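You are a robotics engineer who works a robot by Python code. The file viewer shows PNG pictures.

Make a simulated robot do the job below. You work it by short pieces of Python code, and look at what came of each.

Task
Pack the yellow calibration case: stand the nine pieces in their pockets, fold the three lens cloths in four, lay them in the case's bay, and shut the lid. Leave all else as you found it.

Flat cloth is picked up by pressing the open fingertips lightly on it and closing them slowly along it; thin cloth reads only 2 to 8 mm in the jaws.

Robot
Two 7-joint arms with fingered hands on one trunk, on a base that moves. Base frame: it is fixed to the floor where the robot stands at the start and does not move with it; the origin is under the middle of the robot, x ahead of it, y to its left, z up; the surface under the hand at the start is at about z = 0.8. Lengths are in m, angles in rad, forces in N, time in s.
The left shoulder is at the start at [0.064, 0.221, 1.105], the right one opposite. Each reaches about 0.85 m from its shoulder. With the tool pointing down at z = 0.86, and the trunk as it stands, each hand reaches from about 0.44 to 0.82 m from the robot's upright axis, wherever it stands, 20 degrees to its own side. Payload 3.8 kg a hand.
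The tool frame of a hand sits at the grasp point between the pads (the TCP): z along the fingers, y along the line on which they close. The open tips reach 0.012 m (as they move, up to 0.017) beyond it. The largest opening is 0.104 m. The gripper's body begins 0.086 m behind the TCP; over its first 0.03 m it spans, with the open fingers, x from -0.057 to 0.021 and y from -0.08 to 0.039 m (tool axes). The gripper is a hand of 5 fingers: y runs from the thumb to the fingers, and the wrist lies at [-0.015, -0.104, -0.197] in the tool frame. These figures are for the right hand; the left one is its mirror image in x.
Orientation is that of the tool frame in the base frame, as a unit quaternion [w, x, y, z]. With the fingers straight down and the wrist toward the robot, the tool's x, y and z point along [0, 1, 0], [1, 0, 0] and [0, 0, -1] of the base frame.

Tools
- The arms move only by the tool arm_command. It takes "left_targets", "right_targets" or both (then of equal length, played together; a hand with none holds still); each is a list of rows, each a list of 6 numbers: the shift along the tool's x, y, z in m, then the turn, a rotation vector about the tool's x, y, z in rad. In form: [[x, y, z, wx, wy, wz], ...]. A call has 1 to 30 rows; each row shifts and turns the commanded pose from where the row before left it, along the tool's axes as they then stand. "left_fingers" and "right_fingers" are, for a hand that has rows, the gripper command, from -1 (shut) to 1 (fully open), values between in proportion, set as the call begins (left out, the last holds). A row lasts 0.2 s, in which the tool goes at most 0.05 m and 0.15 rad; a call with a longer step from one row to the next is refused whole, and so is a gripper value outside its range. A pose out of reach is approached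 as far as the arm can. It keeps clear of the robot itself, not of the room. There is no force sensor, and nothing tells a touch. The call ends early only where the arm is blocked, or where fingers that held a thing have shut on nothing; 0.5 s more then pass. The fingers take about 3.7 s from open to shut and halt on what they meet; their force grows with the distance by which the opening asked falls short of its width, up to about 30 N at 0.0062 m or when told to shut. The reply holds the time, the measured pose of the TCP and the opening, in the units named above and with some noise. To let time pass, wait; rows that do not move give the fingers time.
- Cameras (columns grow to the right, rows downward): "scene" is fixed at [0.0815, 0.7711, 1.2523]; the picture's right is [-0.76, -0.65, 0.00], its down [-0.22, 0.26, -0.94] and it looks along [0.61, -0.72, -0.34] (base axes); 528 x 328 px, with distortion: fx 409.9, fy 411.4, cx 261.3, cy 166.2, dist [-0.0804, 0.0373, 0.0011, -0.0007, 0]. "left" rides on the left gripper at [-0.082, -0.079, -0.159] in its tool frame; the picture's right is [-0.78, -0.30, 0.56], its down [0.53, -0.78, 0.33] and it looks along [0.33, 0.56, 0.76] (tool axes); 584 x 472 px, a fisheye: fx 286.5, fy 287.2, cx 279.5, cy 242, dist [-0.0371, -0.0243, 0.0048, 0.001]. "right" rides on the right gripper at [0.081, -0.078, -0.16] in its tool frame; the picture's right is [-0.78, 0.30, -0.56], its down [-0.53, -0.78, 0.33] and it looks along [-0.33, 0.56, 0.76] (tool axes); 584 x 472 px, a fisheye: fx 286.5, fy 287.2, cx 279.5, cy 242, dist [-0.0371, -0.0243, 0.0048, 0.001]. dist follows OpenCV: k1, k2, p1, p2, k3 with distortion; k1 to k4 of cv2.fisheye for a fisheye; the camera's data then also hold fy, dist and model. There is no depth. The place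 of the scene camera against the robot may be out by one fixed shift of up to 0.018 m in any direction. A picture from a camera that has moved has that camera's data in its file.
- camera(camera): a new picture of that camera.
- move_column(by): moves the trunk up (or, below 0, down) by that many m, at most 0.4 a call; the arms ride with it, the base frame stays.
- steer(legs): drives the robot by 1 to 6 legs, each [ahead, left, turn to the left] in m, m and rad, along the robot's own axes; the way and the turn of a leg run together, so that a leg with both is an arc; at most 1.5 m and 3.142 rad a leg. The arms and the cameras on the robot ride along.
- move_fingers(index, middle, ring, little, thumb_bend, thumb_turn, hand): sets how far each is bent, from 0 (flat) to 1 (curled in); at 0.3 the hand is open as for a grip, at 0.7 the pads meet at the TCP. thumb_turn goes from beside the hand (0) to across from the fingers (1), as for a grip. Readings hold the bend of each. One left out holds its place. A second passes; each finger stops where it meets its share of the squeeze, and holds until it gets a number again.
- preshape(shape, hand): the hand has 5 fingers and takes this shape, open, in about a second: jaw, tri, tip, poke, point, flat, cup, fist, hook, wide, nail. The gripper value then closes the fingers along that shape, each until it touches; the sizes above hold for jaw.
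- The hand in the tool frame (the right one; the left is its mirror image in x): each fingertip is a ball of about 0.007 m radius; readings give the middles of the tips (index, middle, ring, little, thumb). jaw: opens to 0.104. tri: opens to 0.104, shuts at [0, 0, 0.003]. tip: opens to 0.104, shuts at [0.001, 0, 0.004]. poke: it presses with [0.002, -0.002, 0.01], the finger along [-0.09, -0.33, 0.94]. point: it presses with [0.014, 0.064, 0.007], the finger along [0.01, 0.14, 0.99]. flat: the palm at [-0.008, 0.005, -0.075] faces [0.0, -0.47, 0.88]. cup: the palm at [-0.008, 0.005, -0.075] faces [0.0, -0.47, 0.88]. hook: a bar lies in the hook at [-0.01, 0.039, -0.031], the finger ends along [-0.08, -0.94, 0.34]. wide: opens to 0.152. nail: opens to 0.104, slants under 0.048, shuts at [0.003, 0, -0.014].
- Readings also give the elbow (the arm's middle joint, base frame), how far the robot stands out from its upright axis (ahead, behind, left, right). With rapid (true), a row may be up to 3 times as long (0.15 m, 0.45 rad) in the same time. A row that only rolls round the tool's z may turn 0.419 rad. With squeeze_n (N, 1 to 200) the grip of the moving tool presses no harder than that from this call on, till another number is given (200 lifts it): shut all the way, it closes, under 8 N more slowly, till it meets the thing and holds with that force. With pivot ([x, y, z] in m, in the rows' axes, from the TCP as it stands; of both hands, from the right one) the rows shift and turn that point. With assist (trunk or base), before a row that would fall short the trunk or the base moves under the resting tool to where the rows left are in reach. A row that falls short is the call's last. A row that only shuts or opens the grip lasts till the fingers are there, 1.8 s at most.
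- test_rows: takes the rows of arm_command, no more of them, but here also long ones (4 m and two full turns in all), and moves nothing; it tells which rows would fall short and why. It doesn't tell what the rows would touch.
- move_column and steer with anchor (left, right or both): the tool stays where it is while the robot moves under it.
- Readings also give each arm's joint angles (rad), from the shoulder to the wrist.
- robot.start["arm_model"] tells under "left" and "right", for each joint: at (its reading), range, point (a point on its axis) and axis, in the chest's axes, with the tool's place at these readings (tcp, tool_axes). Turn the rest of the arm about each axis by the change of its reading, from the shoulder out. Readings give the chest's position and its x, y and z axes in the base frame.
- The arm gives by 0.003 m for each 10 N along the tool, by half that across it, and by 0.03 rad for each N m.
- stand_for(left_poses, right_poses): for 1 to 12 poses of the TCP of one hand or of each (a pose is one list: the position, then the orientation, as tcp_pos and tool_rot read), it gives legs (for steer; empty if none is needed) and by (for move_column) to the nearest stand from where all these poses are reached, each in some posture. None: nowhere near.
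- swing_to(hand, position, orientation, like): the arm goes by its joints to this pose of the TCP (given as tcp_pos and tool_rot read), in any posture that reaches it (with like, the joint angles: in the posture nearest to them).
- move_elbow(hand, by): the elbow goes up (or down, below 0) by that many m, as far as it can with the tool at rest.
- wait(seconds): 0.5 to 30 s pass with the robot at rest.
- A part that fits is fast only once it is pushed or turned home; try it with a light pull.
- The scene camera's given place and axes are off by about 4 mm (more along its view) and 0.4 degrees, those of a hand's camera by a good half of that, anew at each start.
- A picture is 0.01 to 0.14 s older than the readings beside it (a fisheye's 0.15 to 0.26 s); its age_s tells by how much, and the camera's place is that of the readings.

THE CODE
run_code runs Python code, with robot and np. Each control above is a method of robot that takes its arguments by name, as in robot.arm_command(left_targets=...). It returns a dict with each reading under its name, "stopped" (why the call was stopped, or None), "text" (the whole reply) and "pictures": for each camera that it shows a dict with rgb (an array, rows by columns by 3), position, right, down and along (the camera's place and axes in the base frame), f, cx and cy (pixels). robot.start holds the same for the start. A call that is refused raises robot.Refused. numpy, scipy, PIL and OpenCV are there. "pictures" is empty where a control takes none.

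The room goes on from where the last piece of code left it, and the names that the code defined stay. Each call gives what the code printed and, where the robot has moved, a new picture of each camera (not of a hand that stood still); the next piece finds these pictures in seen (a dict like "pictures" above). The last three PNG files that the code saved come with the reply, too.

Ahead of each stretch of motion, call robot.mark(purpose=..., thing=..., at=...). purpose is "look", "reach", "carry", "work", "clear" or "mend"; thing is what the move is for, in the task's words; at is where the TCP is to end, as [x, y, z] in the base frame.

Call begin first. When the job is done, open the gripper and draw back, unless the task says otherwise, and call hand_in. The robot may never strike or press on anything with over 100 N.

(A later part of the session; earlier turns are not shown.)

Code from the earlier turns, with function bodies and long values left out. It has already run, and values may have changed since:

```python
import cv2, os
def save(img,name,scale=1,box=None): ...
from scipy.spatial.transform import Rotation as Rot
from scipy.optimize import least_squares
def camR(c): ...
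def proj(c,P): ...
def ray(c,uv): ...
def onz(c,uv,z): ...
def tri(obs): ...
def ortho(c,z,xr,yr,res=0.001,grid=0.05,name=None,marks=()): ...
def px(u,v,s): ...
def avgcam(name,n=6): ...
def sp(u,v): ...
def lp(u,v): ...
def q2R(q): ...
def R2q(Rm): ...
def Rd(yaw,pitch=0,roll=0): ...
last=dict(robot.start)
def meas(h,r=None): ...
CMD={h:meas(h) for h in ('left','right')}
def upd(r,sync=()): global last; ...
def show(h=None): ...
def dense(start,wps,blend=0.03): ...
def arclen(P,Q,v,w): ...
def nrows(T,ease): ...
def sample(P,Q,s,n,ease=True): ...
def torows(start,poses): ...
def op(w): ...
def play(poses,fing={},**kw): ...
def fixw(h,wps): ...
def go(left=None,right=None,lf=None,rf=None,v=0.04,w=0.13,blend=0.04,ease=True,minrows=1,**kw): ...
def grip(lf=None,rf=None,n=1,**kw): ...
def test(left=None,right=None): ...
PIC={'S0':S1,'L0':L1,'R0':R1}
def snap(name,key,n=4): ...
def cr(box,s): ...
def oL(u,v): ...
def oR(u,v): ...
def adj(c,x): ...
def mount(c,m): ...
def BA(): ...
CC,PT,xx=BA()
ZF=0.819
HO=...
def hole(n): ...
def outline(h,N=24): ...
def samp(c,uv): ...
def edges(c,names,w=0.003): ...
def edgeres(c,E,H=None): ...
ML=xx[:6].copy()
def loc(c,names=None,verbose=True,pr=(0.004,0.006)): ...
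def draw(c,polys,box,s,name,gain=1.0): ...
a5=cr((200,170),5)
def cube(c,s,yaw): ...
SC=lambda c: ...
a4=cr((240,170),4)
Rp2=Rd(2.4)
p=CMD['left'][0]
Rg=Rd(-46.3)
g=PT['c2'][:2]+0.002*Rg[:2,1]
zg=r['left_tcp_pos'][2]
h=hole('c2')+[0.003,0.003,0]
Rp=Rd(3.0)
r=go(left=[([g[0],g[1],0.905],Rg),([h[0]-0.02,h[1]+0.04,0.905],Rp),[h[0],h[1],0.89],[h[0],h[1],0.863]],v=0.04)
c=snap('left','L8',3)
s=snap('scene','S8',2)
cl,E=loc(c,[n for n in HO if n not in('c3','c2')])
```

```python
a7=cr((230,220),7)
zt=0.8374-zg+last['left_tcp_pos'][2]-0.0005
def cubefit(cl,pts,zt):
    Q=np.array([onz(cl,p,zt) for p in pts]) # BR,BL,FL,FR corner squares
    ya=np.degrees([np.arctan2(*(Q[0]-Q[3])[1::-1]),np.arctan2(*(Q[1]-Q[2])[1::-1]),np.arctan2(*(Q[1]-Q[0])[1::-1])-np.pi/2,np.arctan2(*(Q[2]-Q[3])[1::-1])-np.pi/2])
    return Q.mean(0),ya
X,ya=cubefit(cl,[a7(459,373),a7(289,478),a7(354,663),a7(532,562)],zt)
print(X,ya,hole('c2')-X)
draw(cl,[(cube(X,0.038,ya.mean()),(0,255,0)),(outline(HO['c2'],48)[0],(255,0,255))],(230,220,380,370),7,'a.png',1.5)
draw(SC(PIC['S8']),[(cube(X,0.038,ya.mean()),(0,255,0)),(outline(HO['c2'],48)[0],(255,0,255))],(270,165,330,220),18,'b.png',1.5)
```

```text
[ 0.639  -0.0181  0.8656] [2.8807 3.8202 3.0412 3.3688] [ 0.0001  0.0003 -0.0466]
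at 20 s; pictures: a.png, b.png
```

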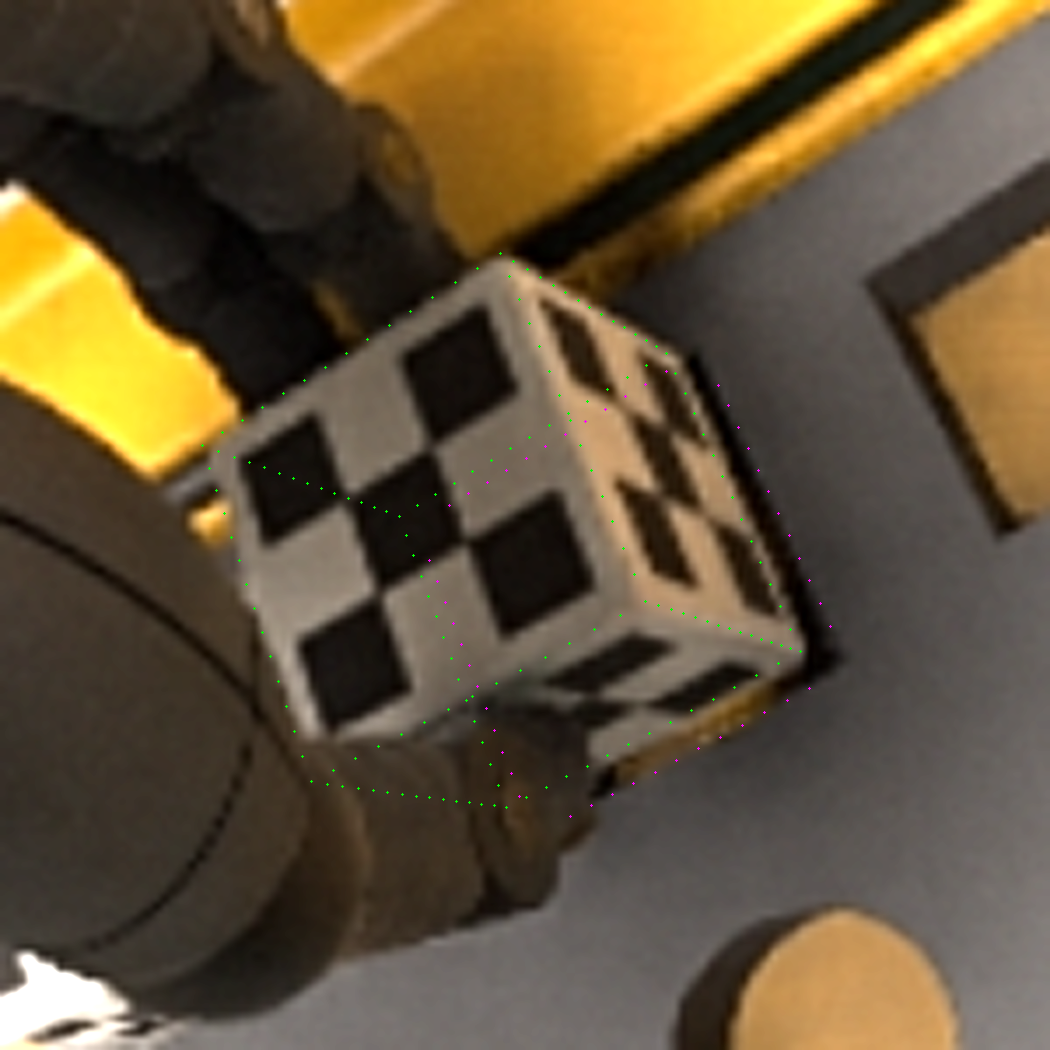

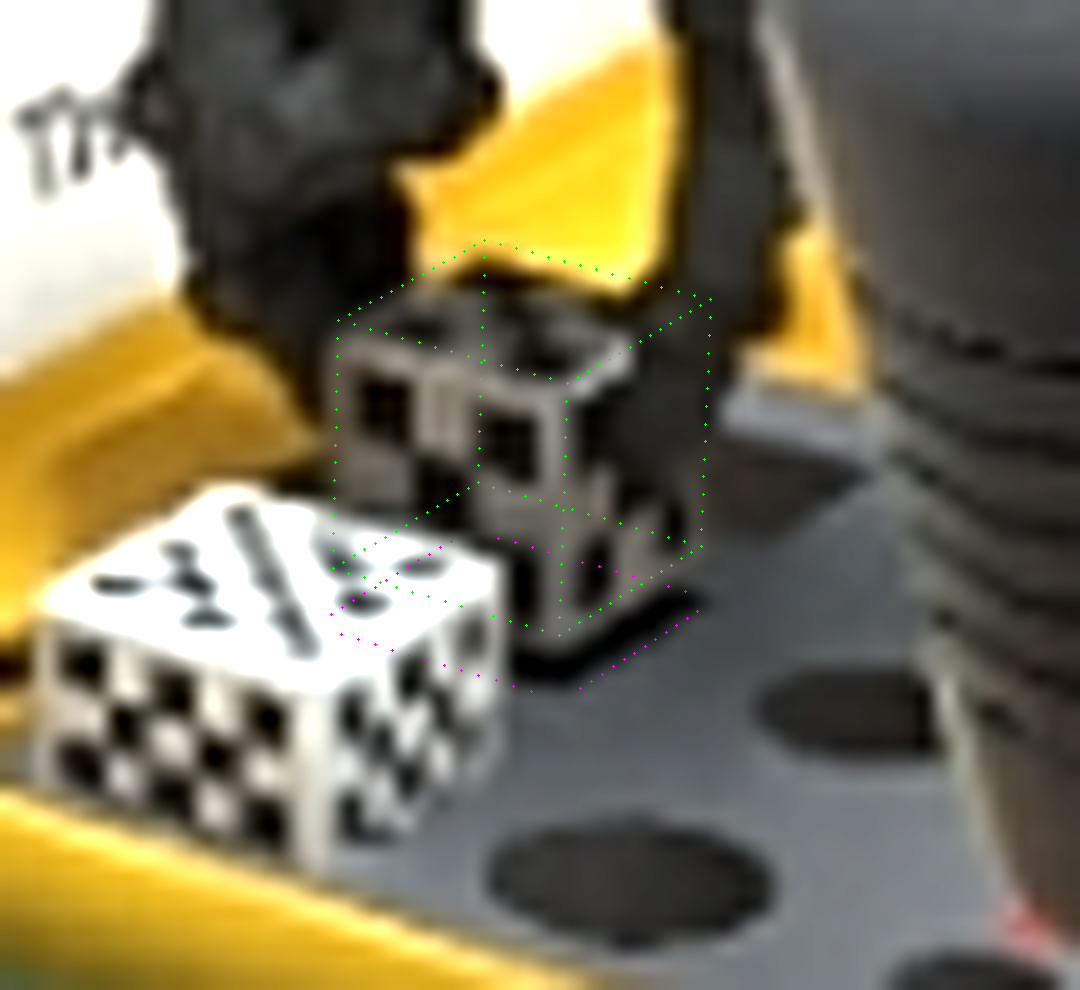

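```python
p=CMD['left'][0]+[0.0003,0.0005,0]
r=go(left=[([p[0],p[1],0.8368],Rp)],v=0.012)
show('left')
c=snap('left','t',1); save(c['rgb'],'b.png',5,(220,200,420,400))
assert not r['stopped'] and abs(r['left_tcp_pos'][2]-0.8368)<0.003
robot.mark(purpose='clear',thing='medium cube',at=[0.635,-0.01,0.90])
r=grip(lf=op(0.05))
Rg=Rd(15); g=PT['c1'][:2]+0.002*Rg[:2,1]
robot.mark(purpose='reach',thing='small cube',at=[float(g[0]),float(g[1]),0.829])
r=go(left=[([p[0]-0.003,p[1],0.895],Rp),([g[0],g[1]-0.04,0.90],Rg),[g[0],g[1],0.88],[g[0],g[1],0.829]],lf=op(0.052))
show('left')
c=snap('left','L9',2)
save(c['rgb'],'a.png',5,(200,170,400,400))
```

```text
left p [ 0.6421 -0.0143  0.8389] yaw 3.1 z [ 0.0014  0.0015 -1.    ] w 0.0312 err mm [-0.3  0.1  2.1] rot [ 0.001 -0.001  0.001] q [1.47, 0.236, -1.368, 1.304, 0.681, -1.328, 1.141] elb [0.3442, 0.2609, 1.0291]
t 21.2 stopped None chest [0.024, -0.0001, 1.1132] base [-0.0033, -0.0032, 0.003]
left p [0.5381 0.4604 0.8288] yaw 15.0 z [ 0.0012  0.0016 -1.    ] w 0.0535 err mm [ 0.   0.9 -0.2] rot [ 0.002 -0.001 -0.001] q [1.234, 1.485, -1.234, 1.768, 1.066, -0.866, 0.733] elb [0.1151, 0.51, 1.0858]
t 26.5 stopped None chest [0.0252, 0.0001, 1.1118] base [-0.0033, -0.0032, 0.003]
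at 27 s; pictures: scene, left, b.png, a.png
```

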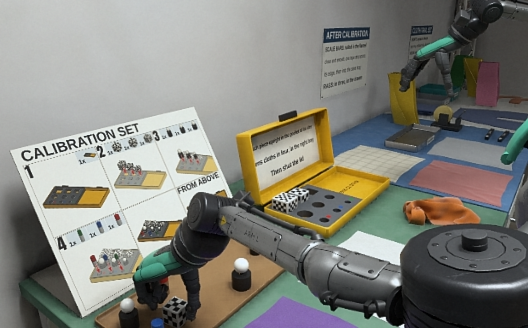

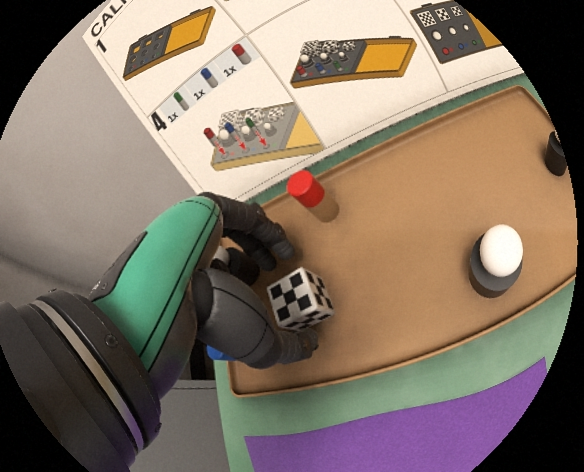

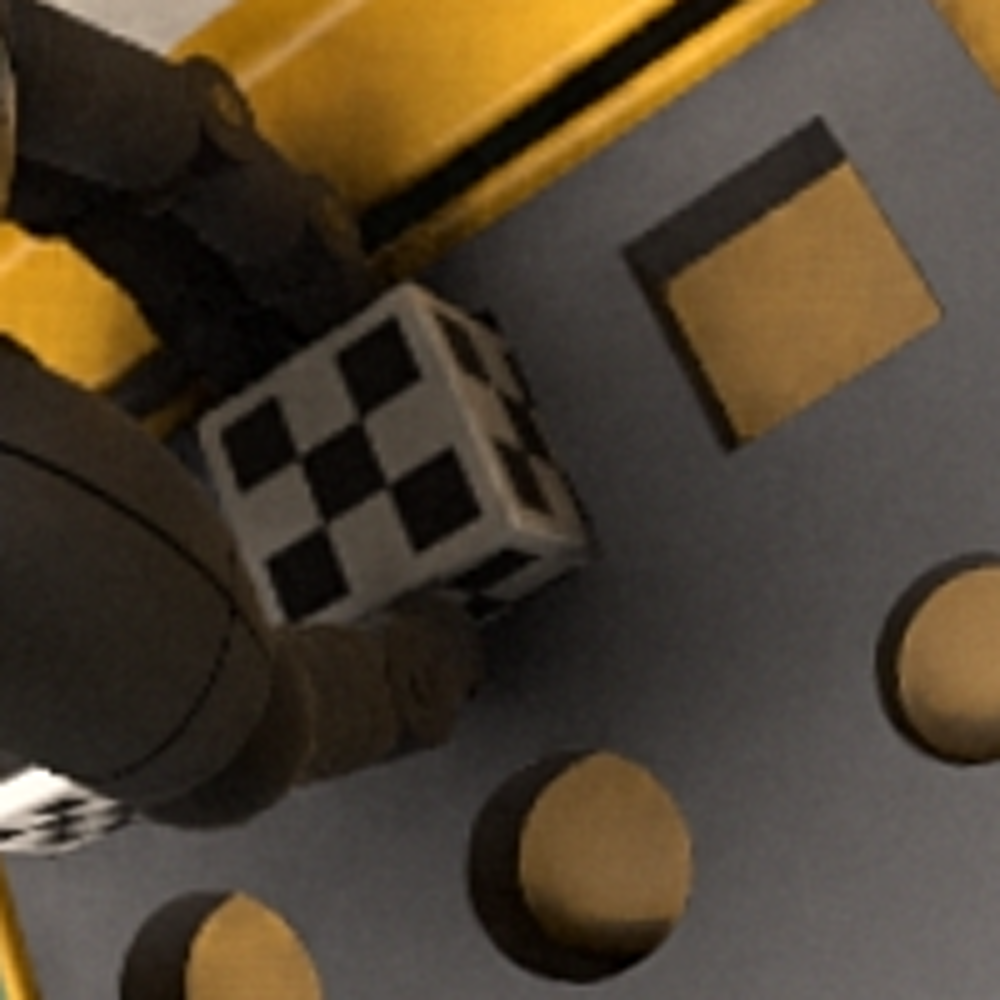

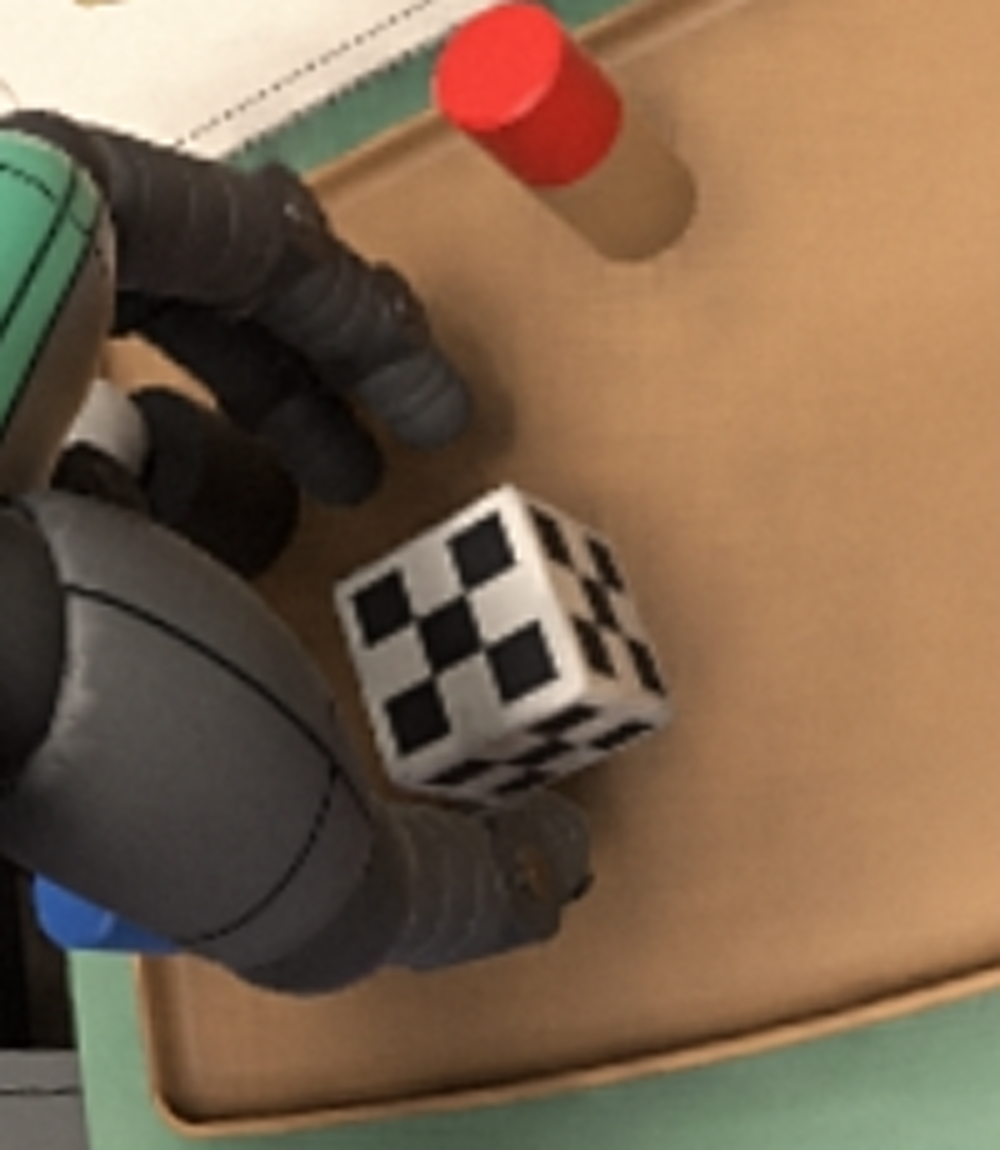

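```python
r=grip(lf=-1,squeeze_n=12); print(r['left_width'],r['left_fingertips'])
zg=r['left_tcp_pos'][2]
h=hole('c1')+[0.003,0.003,0]; Rp=Rd(3.3)
robot.mark(purpose='carry',thing='small cube',at=[float(h[0]),float(h[1]),0.833])
r=go(left=[([g[0],g[1],0.91],Rg),([h[0]-0.02,h[1]+0.04,0.90],Rp),[h[0],h[1],0.885],[h[0],h[1],0.857]],v=0.045)
show('left'); print(r['left_fingertips'])
c=snap('left','L10',3); s=snap('scene','S10',2)
cl,E=loc(c,[n for n in HO if n not in('c3','c2','c1')])
draw(cl,[(outline(HO['c1'],48)[0],(255,0,255))],(230,220,380,370),7,'a.png',1.5)
save(s['rgb'],'b.png',10,(255,160,345,240))
```

```text
0.0271 [[-0.0097, 0.0191, 0.0035], [0.0088, 0.0196, 0.0035], [0.0245, -0.0075, -0.0609], [0.036, -0.0086, -0.0662], [0.0005, -0.0233, 0.0033]]
left p [ 0.6458 -0.0732  0.8561] yaw 3.3 z [-0.0015  0.0014 -1.    ] w 0.0255 err mm [-0.1  0.6 -0.9] rot [0.001 0.001 0.   ] q [1.525, 0.04, -1.374, 1.114, 0.695, -1.344, 1.148] elb [0.35, 0.204, 1.043]
t 32.1 stopped None chest [0.0251, 0.0003, 1.1127] base [-0.0033, -0.0032, 0.003]
[[-0.0097, 0.0191, 0.0035], [0.0088, 0.0196, 0.0035], [0.0248, -0.0058, -0.0661], [0.037, -0.0049, -0.0703], [0.0005, -0.0233, 0.0033]]
loc [ 0.0012  0.001   0.     -0.0087  0.0059 -0.0015] 207 med res mm 0.16361438926753274
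at 32 s; pictures: scene, left, a.png, b.png
```

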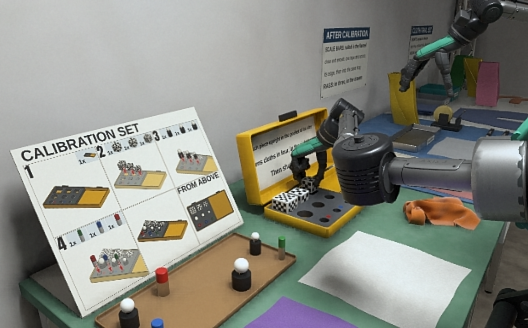

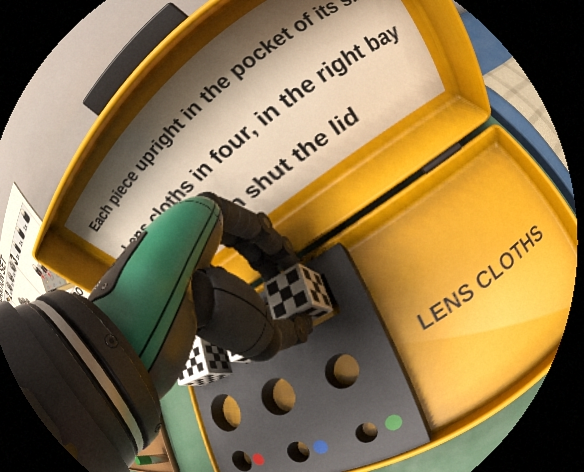

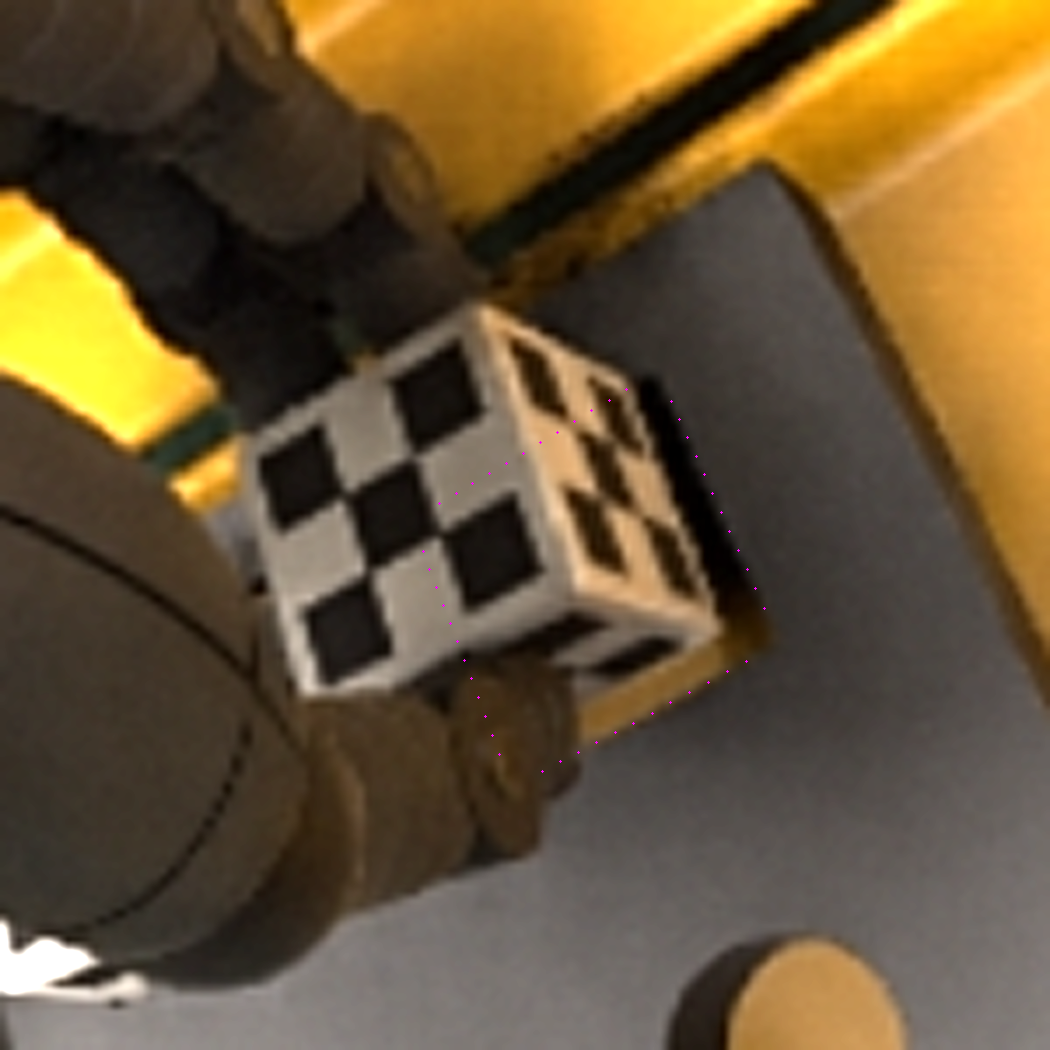

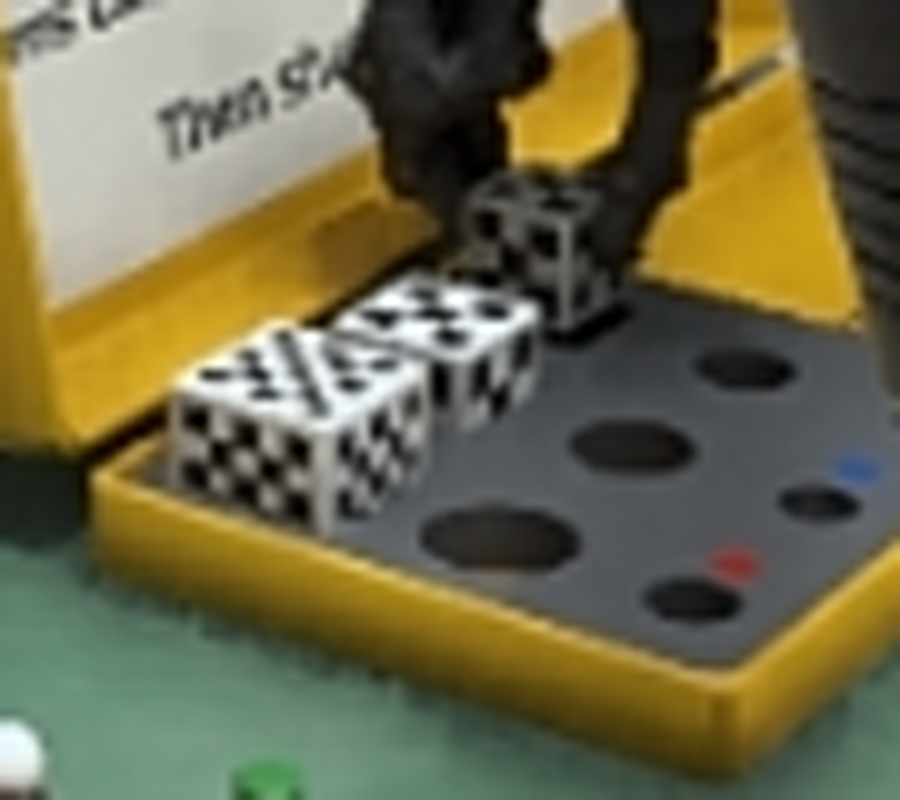

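```python
zt=0.8307-zg+last['left_tcp_pos'][2]-0.001
s_=0.031
obs=[((1,-1,None),(438,394)),((1,1,None),(297,478)),((-1,1,None),(348,632)),((-1,-1,None),(492,552)),((0,0,None),(393,515)),
     ((1,None,1),(538,378)),((1,None,-1),(616,414)),((0,None,0),(602,468)),((-1,None,1),(595,529)),((-1,None,-1),(673,557)),((None,-1,1),(560,634)),((None,-1,-1),(635,657))]
def model(x):
    P=[]
    for k,_ in obs:
        q=[ (kk*x[6] if kk is not None else [-1,-1,1][j]*s_/2) for j,kk in enumerate(k)]; P.append(q)
    return x[:3]+np.array(P)@Rot.from_rotvec(x[3:6]).as_matrix().T
uv=np.array([a7(*o[1]) for o in obs])
f=least_squares(lambda x:np.r_[(proj(cl,model(x))-uv).ravel()/0.3,(x[2]-(zt-s_/2))/0.001],np.r_[0.643,-0.077,zt-s_/2,0,0,0.06,0.009],x_scale=0.003,loss='soft_l1')
print(f.x,np.degrees(f.x[3:6]),np.abs(f.fun).max(),zt)
bot=f.x[:3]+Rot.from_rotvec(f.x[3:6]).apply([0,0,-s_/2]); print('bottom',bot,hole('c1')-bot)
```

```text
[ 0.6419 -0.0779  0.8456 -0.0094 -0.004   0.035   0.0083] [-0.539  -0.2288  2.0056] 4.197940878911344 0.8569
bottom [ 0.642  -0.078   0.8301] [ 0.001   0.0013 -0.0111]
at 32 s; pictures: none, as the robot has not moved
```

```python
p=CMD['left'][0]+[-0.0003,-0.0003,0]; Rp=Rd(4.3)
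r=go(left=[([p[0],p[1],0.8325],Rp)],v=0.012)
show('left')
c=snap('left','t',2); save(c['rgb'],'b.png',6,(220,200,400,380))
print(tri([(CC['S0'],sp(431,355)),(mount(PIC['L9'],ML),a5(497,66))]))
print(tri([(CC['S0'],sp(431,355)),(mount(PIC['L7'],ML),(214,436))]))
```

```text
left p [ 0.6449 -0.0738  0.8361] yaw 4.5 z [ 0.0001 -0.0028 -1.    ] w 0.0255 err mm [-0.7  0.3  3.6] rot [-0.003 -0.     0.003] q [1.491, 0.03, -1.384, 1.089, 0.663, -1.318, 1.175] elb [0.3482, 0.201, 1.0329]
t 33.3 stopped None chest [0.0234, -0.0001, 1.1131] base [-0.0033, -0.0032, 0.003]
(array([0.6073, 0.4304, 0.846 ]), [1.1, 2.8])
(array([0.6076, 0.4304, 0.8459]), [1.0, 2.4])
at 33 s; pictures: scene, left, b.png
```

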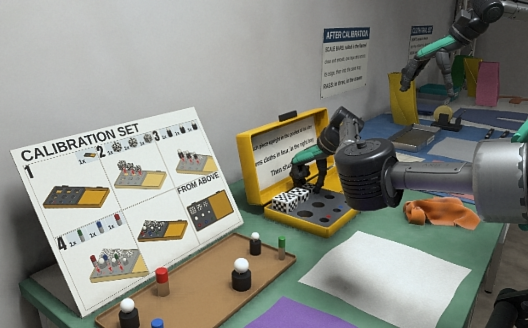

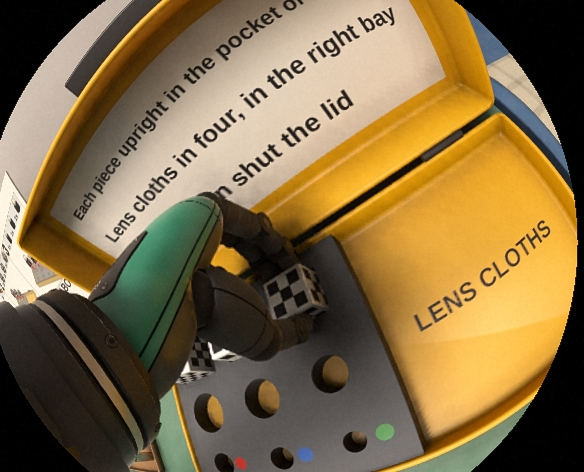

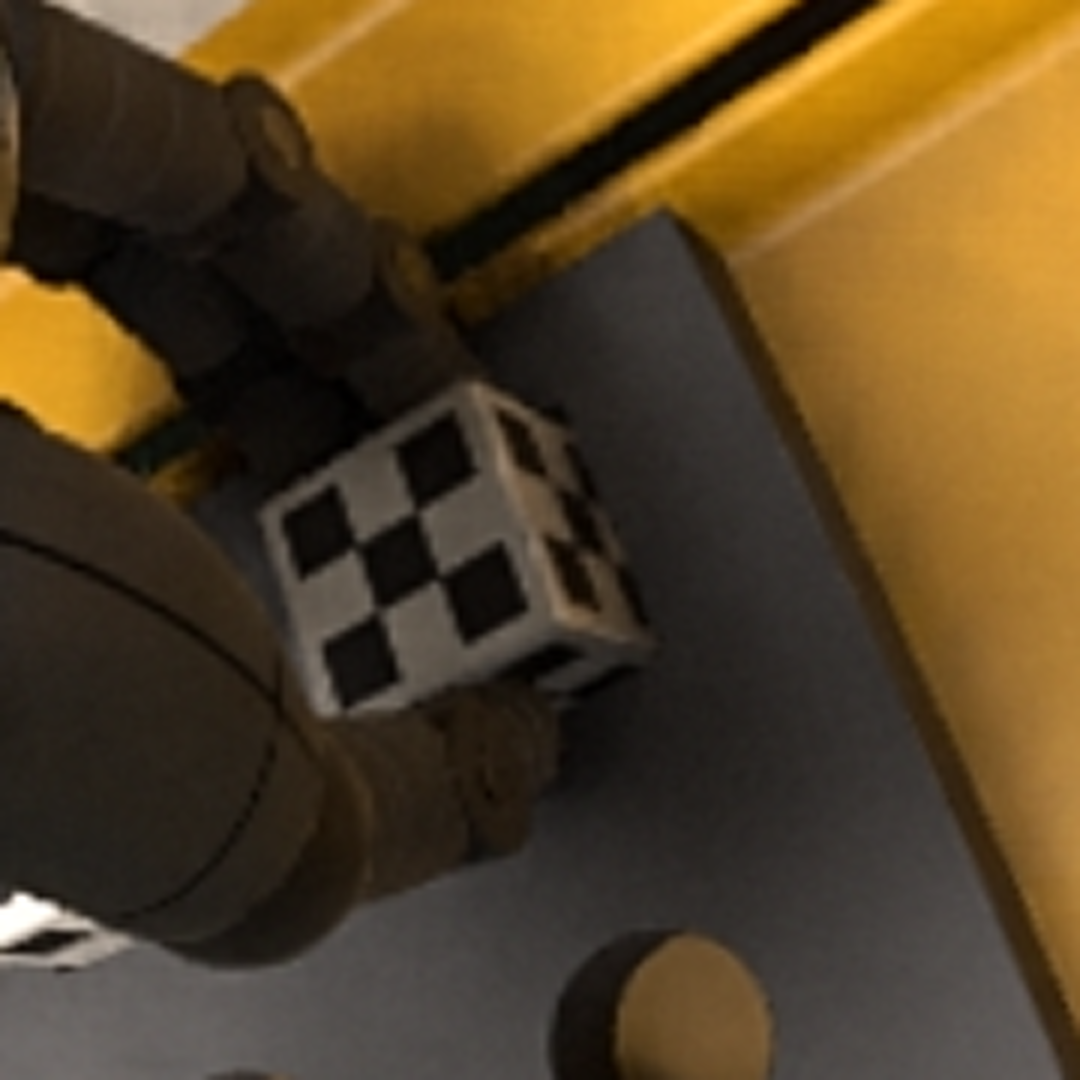

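```python
def sphere(c,X,r,N=40):
    v=np.array(X)-c['position']; v/=np.linalg.norm(v); a=np.cross(v,[0.3,0.5,0.8]); a/=np.linalg.norm(a); b=np.cross(v,a); t=np.arange(N)*2*np.pi/N
    return np.array(X)+r*(np.outer(np.cos(t),a)+np.outer(np.sin(t),b))
def circ(X,r,N=40):
    t=np.arange(N)*2*np.pi/N; return np.array(X)+r*np.c_[np.cos(t),np.sin(t),0*t]
c=PIC['L3']; p,Rm=c['tool']; tips=np.array([[-0.0088, 0.041, 0.0041], [0.0088, 0.0411, 0.0039], [-0.0004, -0.0418, 0.0037]])
cm=mount(c,ML)
draw(cm,[(sphere(cm,p+Rm@t,0.007),(0,255,0)) for t in tips]+[(sphere(c,p+Rm@t,0.007),(255,0,255)) for t in tips],(235,215,345,380),8,'a.png',1.6)
c=PIC['L9']; cm=mount(c,ML); X=PT['p3']
draw(cm,[(sphere(cm,X,0.0135),(0,255,0)),(circ([X[0],X[1],0.799],0.017),(0,255,0)),(circ([X[0],X[1],0.827],0.017),(255,0,255))],(450,210,550,310),8,'b.png',1.6)
cs=CC['S0']
draw(cs,[z for n,rb,rr in (('p3',.0135,.017),('p2',.011,.014),('p1',.0085,.011)) for z in [(sphere(cs,PT[n],rb),(0,255,0)),(circ([*PT[n][:2],0.799],rr),(0,255,0)),(circ([*PT[n][:2],0.827],rr),(255,0,255))]],(110,225,290,328),8,'c.png',1.6)
```

```text
at 33 s; pictures: a.png, b.png, c.png
```

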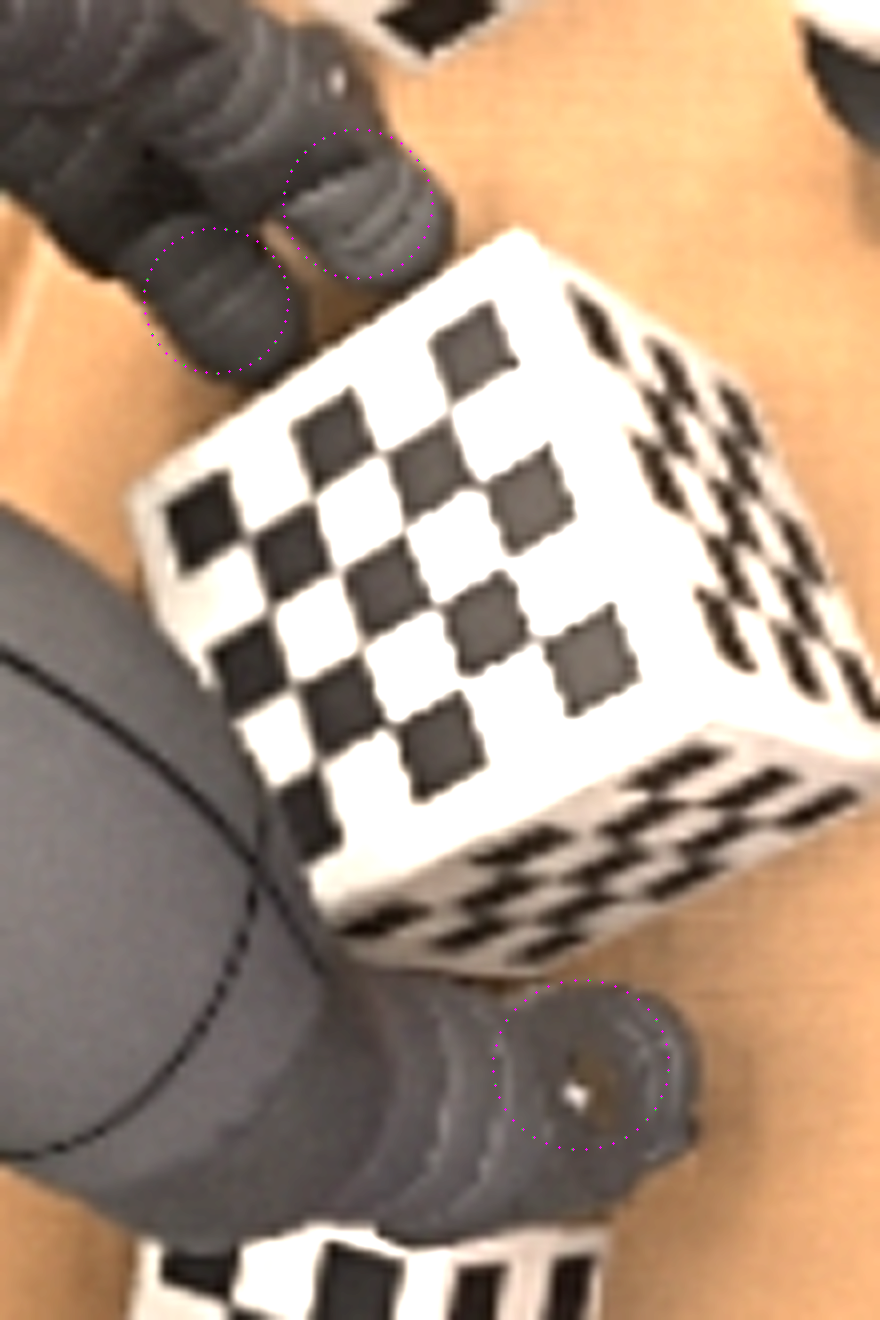

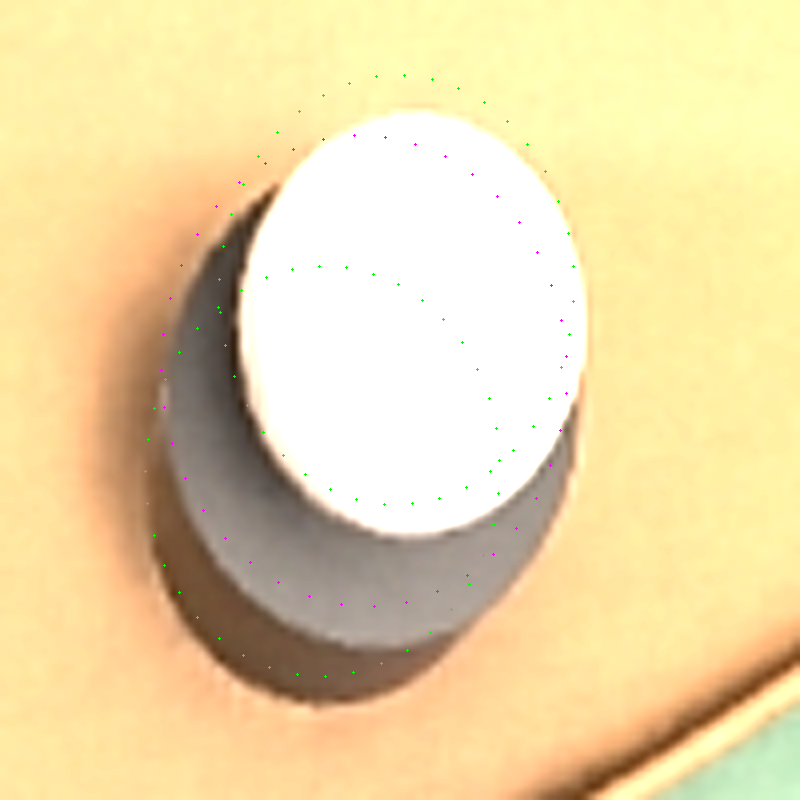

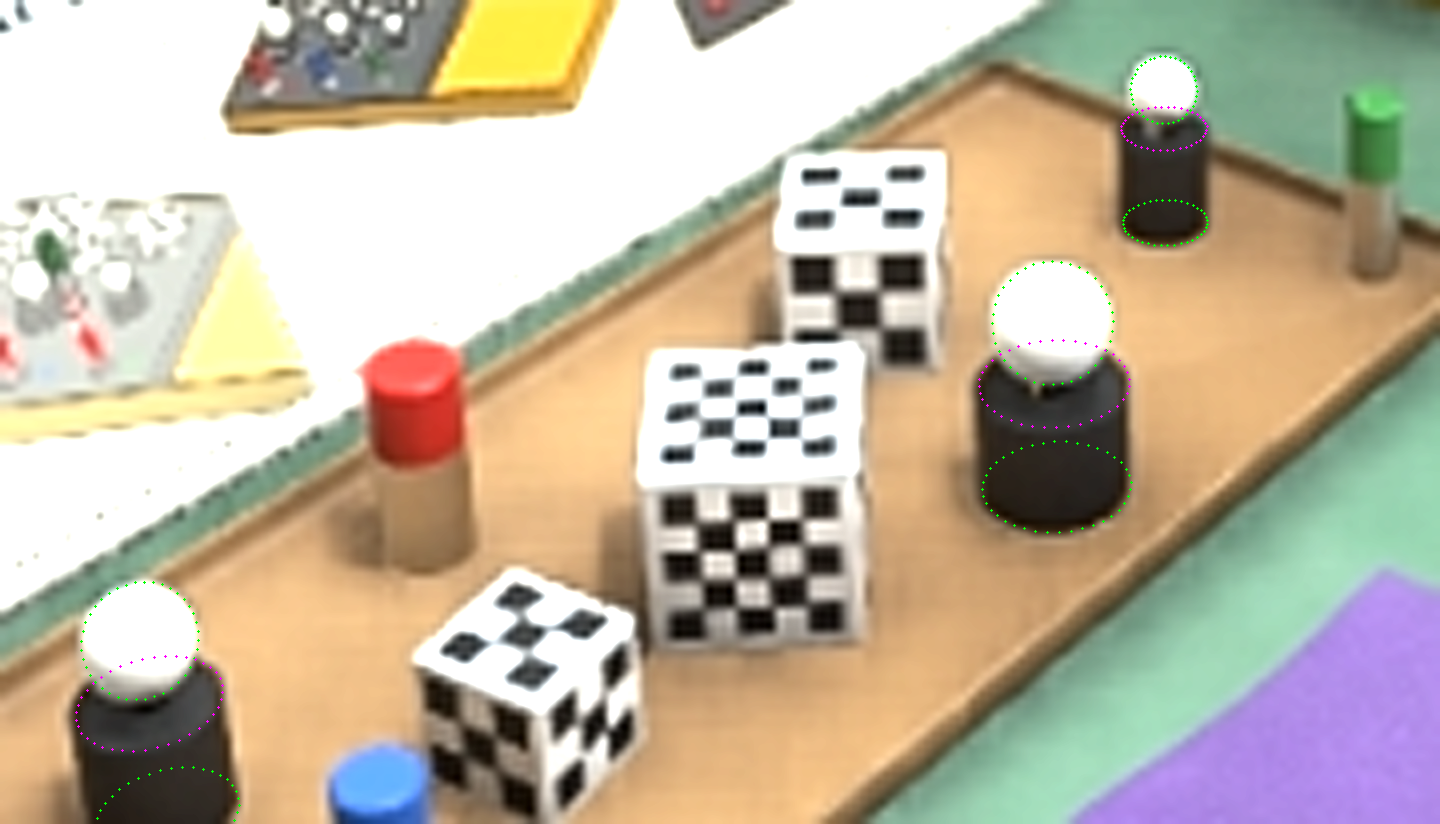

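```python
robot.mark(purpose='clear',thing='small cube',at=[0.64,-0.07,0.89])
p=CMD['left'][0]
r=play({'left':[(p+[0,0,0.002],Rp)]*3},{'left':op(0.042)})
Rg=Rd(-46); g=PT['p3'][:2]+[-0.001,0]
robot.mark(purpose='reach',thing='large ball post',at=[float(g[0]),float(g[1]),0.846])
r=go(left=[([p[0]-0.003,p[1],0.895],Rp),([g[0]+0.01,g[1]-0.04,0.905],Rg),[g[0],g[1],0.89],[g[0],g[1],0.846]],lf=op(0.046))
show('left'); print(r['left_fingertips'])
c=snap('left','L11',2)
def ballfit(c,X0,r):
    """centre of a white ball near X0 at the height X0[2]"""
    uv0=proj(c,X0); rad=np.linalg.norm(proj(c,sphere(c,X0,r))-uv0,axis=1).mean()
    im=c['rgb'].astype(np.float32); m=im.min(2); H,W=m.shape
    yy,xx_=np.mgrid[:H,:W]; near=np.hypot(xx_-uv0[0],yy-uv0[1])<rad*0.7
    th=np.percentile(m[near],70)*0.6
    mask=((m>th)&(np.hypot(xx_-uv0[0],yy-uv0[1])<rad*1.7)&((im[...,0]-im[...,2])<0.33*im[...,0])).astype(np.uint8)
    n,lab=cv2.connectedComponents(mask); k=np.bincount(lab[near&(mask>0)]).argmax()
    cont=max(cv2.findContours((lab==k).astype(np.uint8),cv2.RETR_EXTERNAL,cv2.CHAIN_APPROX_NONE)[0],key=len)[:,0].astype(float)
    V=ray(c,cont)
    def res(x):
        d=np.array([x[0],x[1],X0[2]])-c['position']; D=np.linalg.norm(d)
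        return (np.arccos(np.clip(V@d/D,-1,1))*D-(r-0.0003))/0.0003
    s=least_squares(res,X0[:2],loss='cauchy',x_scale=0.001); return np.array([*s.x,X0[2]])
def toolrel(X,h='left'):
    p,Rm=meas(h); return Rm.T@(X-p)
cm=mount(c,ML); X=ballfit(cm,PT['p3'],0.0132); print(X,toolrel(X))
draw(cm,[(sphere(cm,X,0.0132),(0,255,0))],(220,200,400,380),6,'a.png')
```

```text
left p [0.5173 0.3239 0.8449] yaw -45.7 z [ 0.0011  0.0026 -1.    ] w 0.0475 err mm [-0.9  1.3 -1.1] rot [ 0.003 -0.001  0.005] q [1.194, 1.377, -1.112, 1.778, 1.758, -0.915, -0.534] elb [0.14, 0.5031, 1.0721]
t 37.7 stopped None chest [0.0249, -0.0001, 1.112] base [-0.0033, -0.0032, 0.003]
[[-0.0093, 0.0301, 0.0039], [0.0092, 0.0305, 0.0039], [0.0251, -0.007, -0.0559], [0.0368, -0.0079, -0.061], [0.0006, -0.0312, 0.0027]]
[0.5173 0.3213 0.8429] [-0.0018  0.0018  0.002 ]
at 38 s; pictures: scene, left, a.png
```

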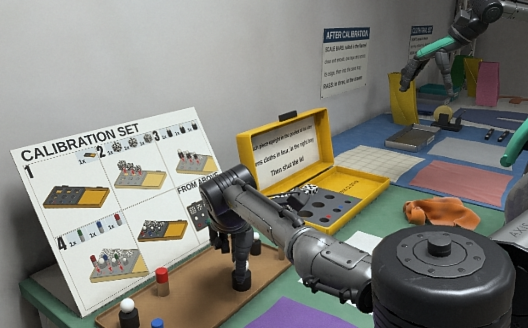

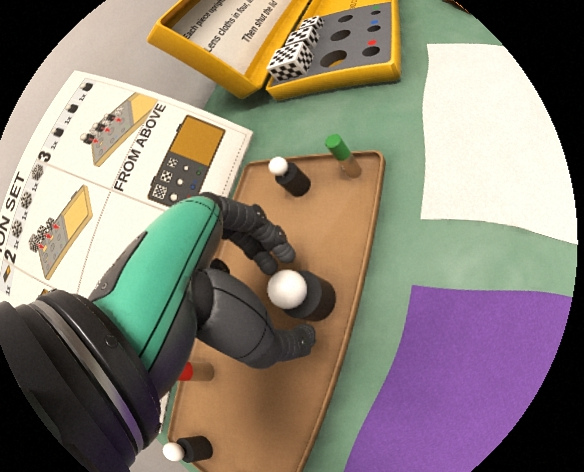

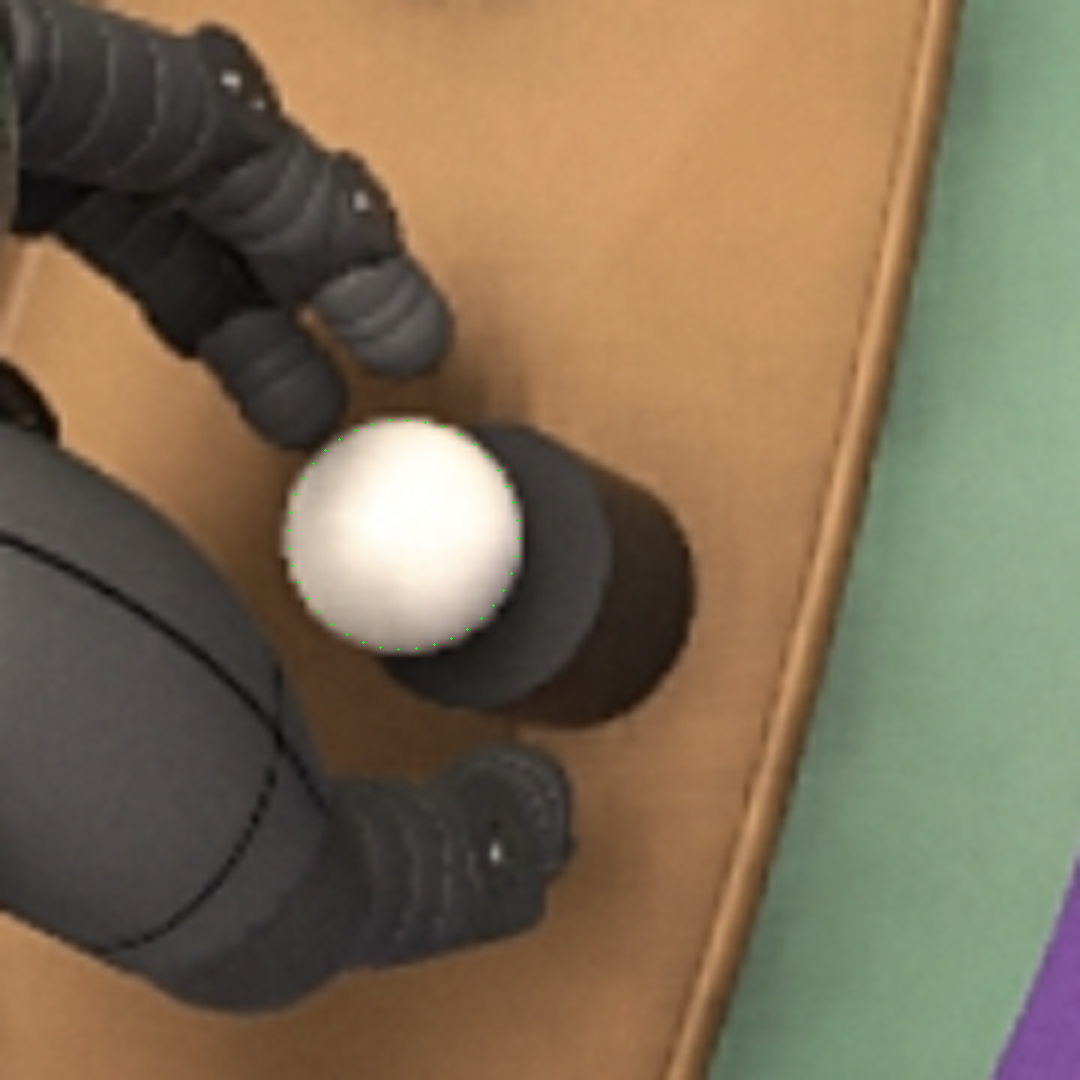

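```python
def closeat(d,n=6,sq=8,h='left'):
    p,Rm=CMD[h]; q=(p+Rm@np.array(d,float),Rm)
    return play({h:[q]*n},{h:-1},squeeze_n=sq)
r=closeat([-0.0008,0.0033,0])
show('left'); print(r['left_fingertips'])
c=snap('left','L12',2); cm=mount(c,ML); X=ballfit(cm,PT['p3'],0.0132); print(X,toolrel(X))
draw(cm,[(sphere(cm,X,0.0132),(0,255,0)),(circ([X[0],X[1],0.827],0.017),(255,0,255)),(circ([X[0],X[1],0.799],0.017),(255,0,255))],(220,200,400,380),6,'a.png')
```

```text
left p [0.5193 0.3198 0.8453] yaw -46.2 z [ 0.0011  0.0026 -1.    ] w 0.0206 err mm [-0.6  0.1 -0.7] rot [ 0.003 -0.001 -0.004] q [1.196, 1.363, -1.11, 1.773, 1.751, -0.922, -0.532] elb [0.1439, 0.501, 1.07]
t 39.3 stopped None chest [0.025, -0.0001, 1.1119] base [-0.0033, -0.0032, 0.003]
[[-0.0095, 0.014, 0.0038], [0.0085, 0.0142, 0.004], [0.0251, -0.007, -0.0559], [0.0368, -0.0079, -0.061], [0.0004, -0.0235, 0.0031]]
[0.5166 0.3218 0.8429] [-0.0005 -0.0033  0.0025]
at 39 s; pictures: scene, left, a.png
```

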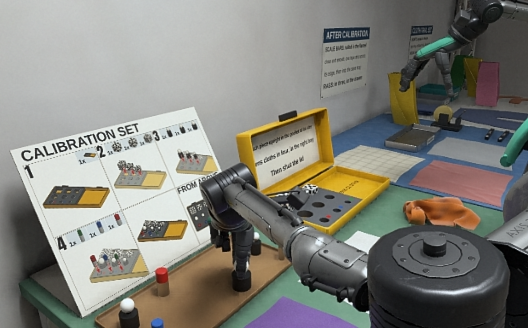

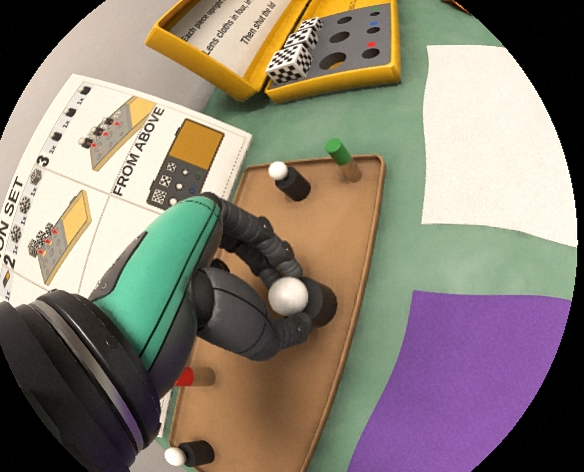

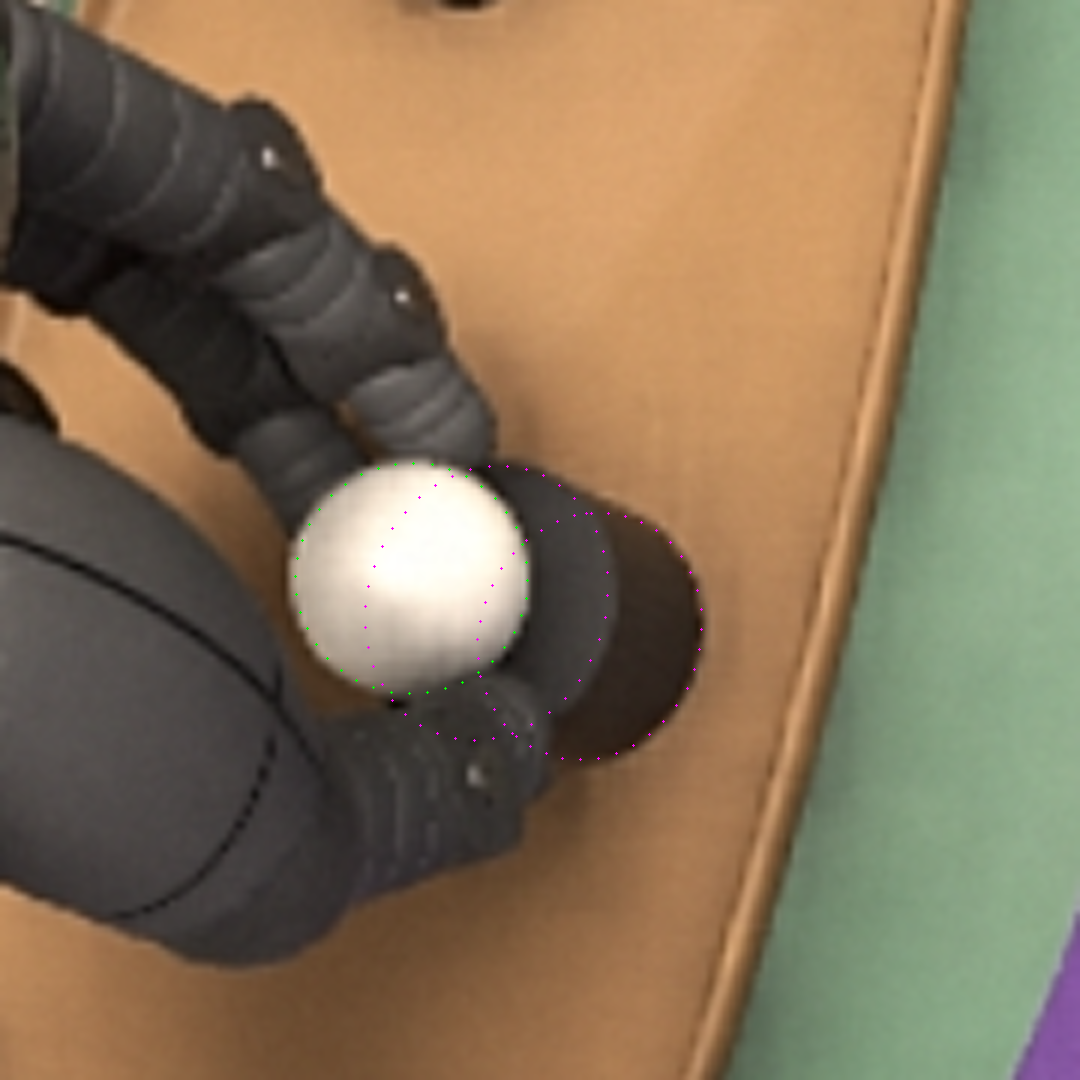

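```python
off=toolrel(X); zg=last['left_tcp_pos'][2]
def carry(name,off,yaw,thing,zh,zc=0.915,zend=0.85,extra=(0,0,0)):
    Rp=Rd(yaw); h=hole(name)-Rp@np.array([off[0],off[1],0])+extra; p,Rg=CMD['left']
    robot.mark(purpose='carry',thing=thing,at=[float(h[0]),float(h[1]),zend])
    r=go(left=[([p[0],p[1],zc],Rg),([h[0]-0.005,h[1]+0.03,zc],Rp),[h[0],h[1],zc-0.012],[h[0],h[1],zh]],v=0.045)
    show('left'); print(r['left_fingertips']); return Rp
Rp=carry('p3',off,-80,'large ball post',0.873)
c=snap('left','L13',3); s=snap('scene','S13',2)
cl,E=loc(c,[n for n in HO if n not in('c3','c2','c1','p3')])
dz=last['left_tcp_pos'][2]-zg
X=ballfit(cl,np.array([*hole('p3')[:2],PT['p3'][2]+dz]),0.0132); print(X,hole('p3')-X)
pol=[(sphere(cl,X,0.0132),(0,255,0)),(circ([X[0],X[1],0.826+dz],0.017),(0,255,0)),(circ([X[0],X[1],0.799+dz],0.017),(0,255,0)),(outline(HO['p3'],48)[0],(255,0,255))]
draw(cl,pol,(220,200,400,380),6,'a.png',1.3)
draw(SC(s),pol[1:]+[(sphere(CC['S0'],X,0.0132),(0,255,0))],(275,170,335,230),16,'b.png',1.3)
```

```text
left p [0.5774 0.039  0.8707] yaw -79.7 z [-0.0038 -0.0024 -1.    ] w 0.018 err mm [-0.5  0.7 -2.3] rot [-0.002  0.004  0.006] q [1.442, 0.545, -1.204, 1.375, 1.662, -1.187, -0.682] elb [0.318, 0.3487, 1.034]
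t 41.8 stopped None chest [0.025, 0.0002, 1.113] base [-0.0033, -0.0032, 0.003]
[[-0.0095, 0.014, 0.0038], [0.008, 0.0135, 0.004], [0.0252, -0.0044, -0.0665], [0.0378, -0.0048, -0.0715], [0.0005, -0.02, 0.0024]]
loc [ 0.0006 -0.0007  0.0011  0.0012 -0.0014 -0.0002] 189 med res mm 0.18009037111422563
[0.5776 0.0404 0.8683] [-0.0008  0.0011 -0.0493]
at 42 s; pictures: scene, left, a.png, b.png
```

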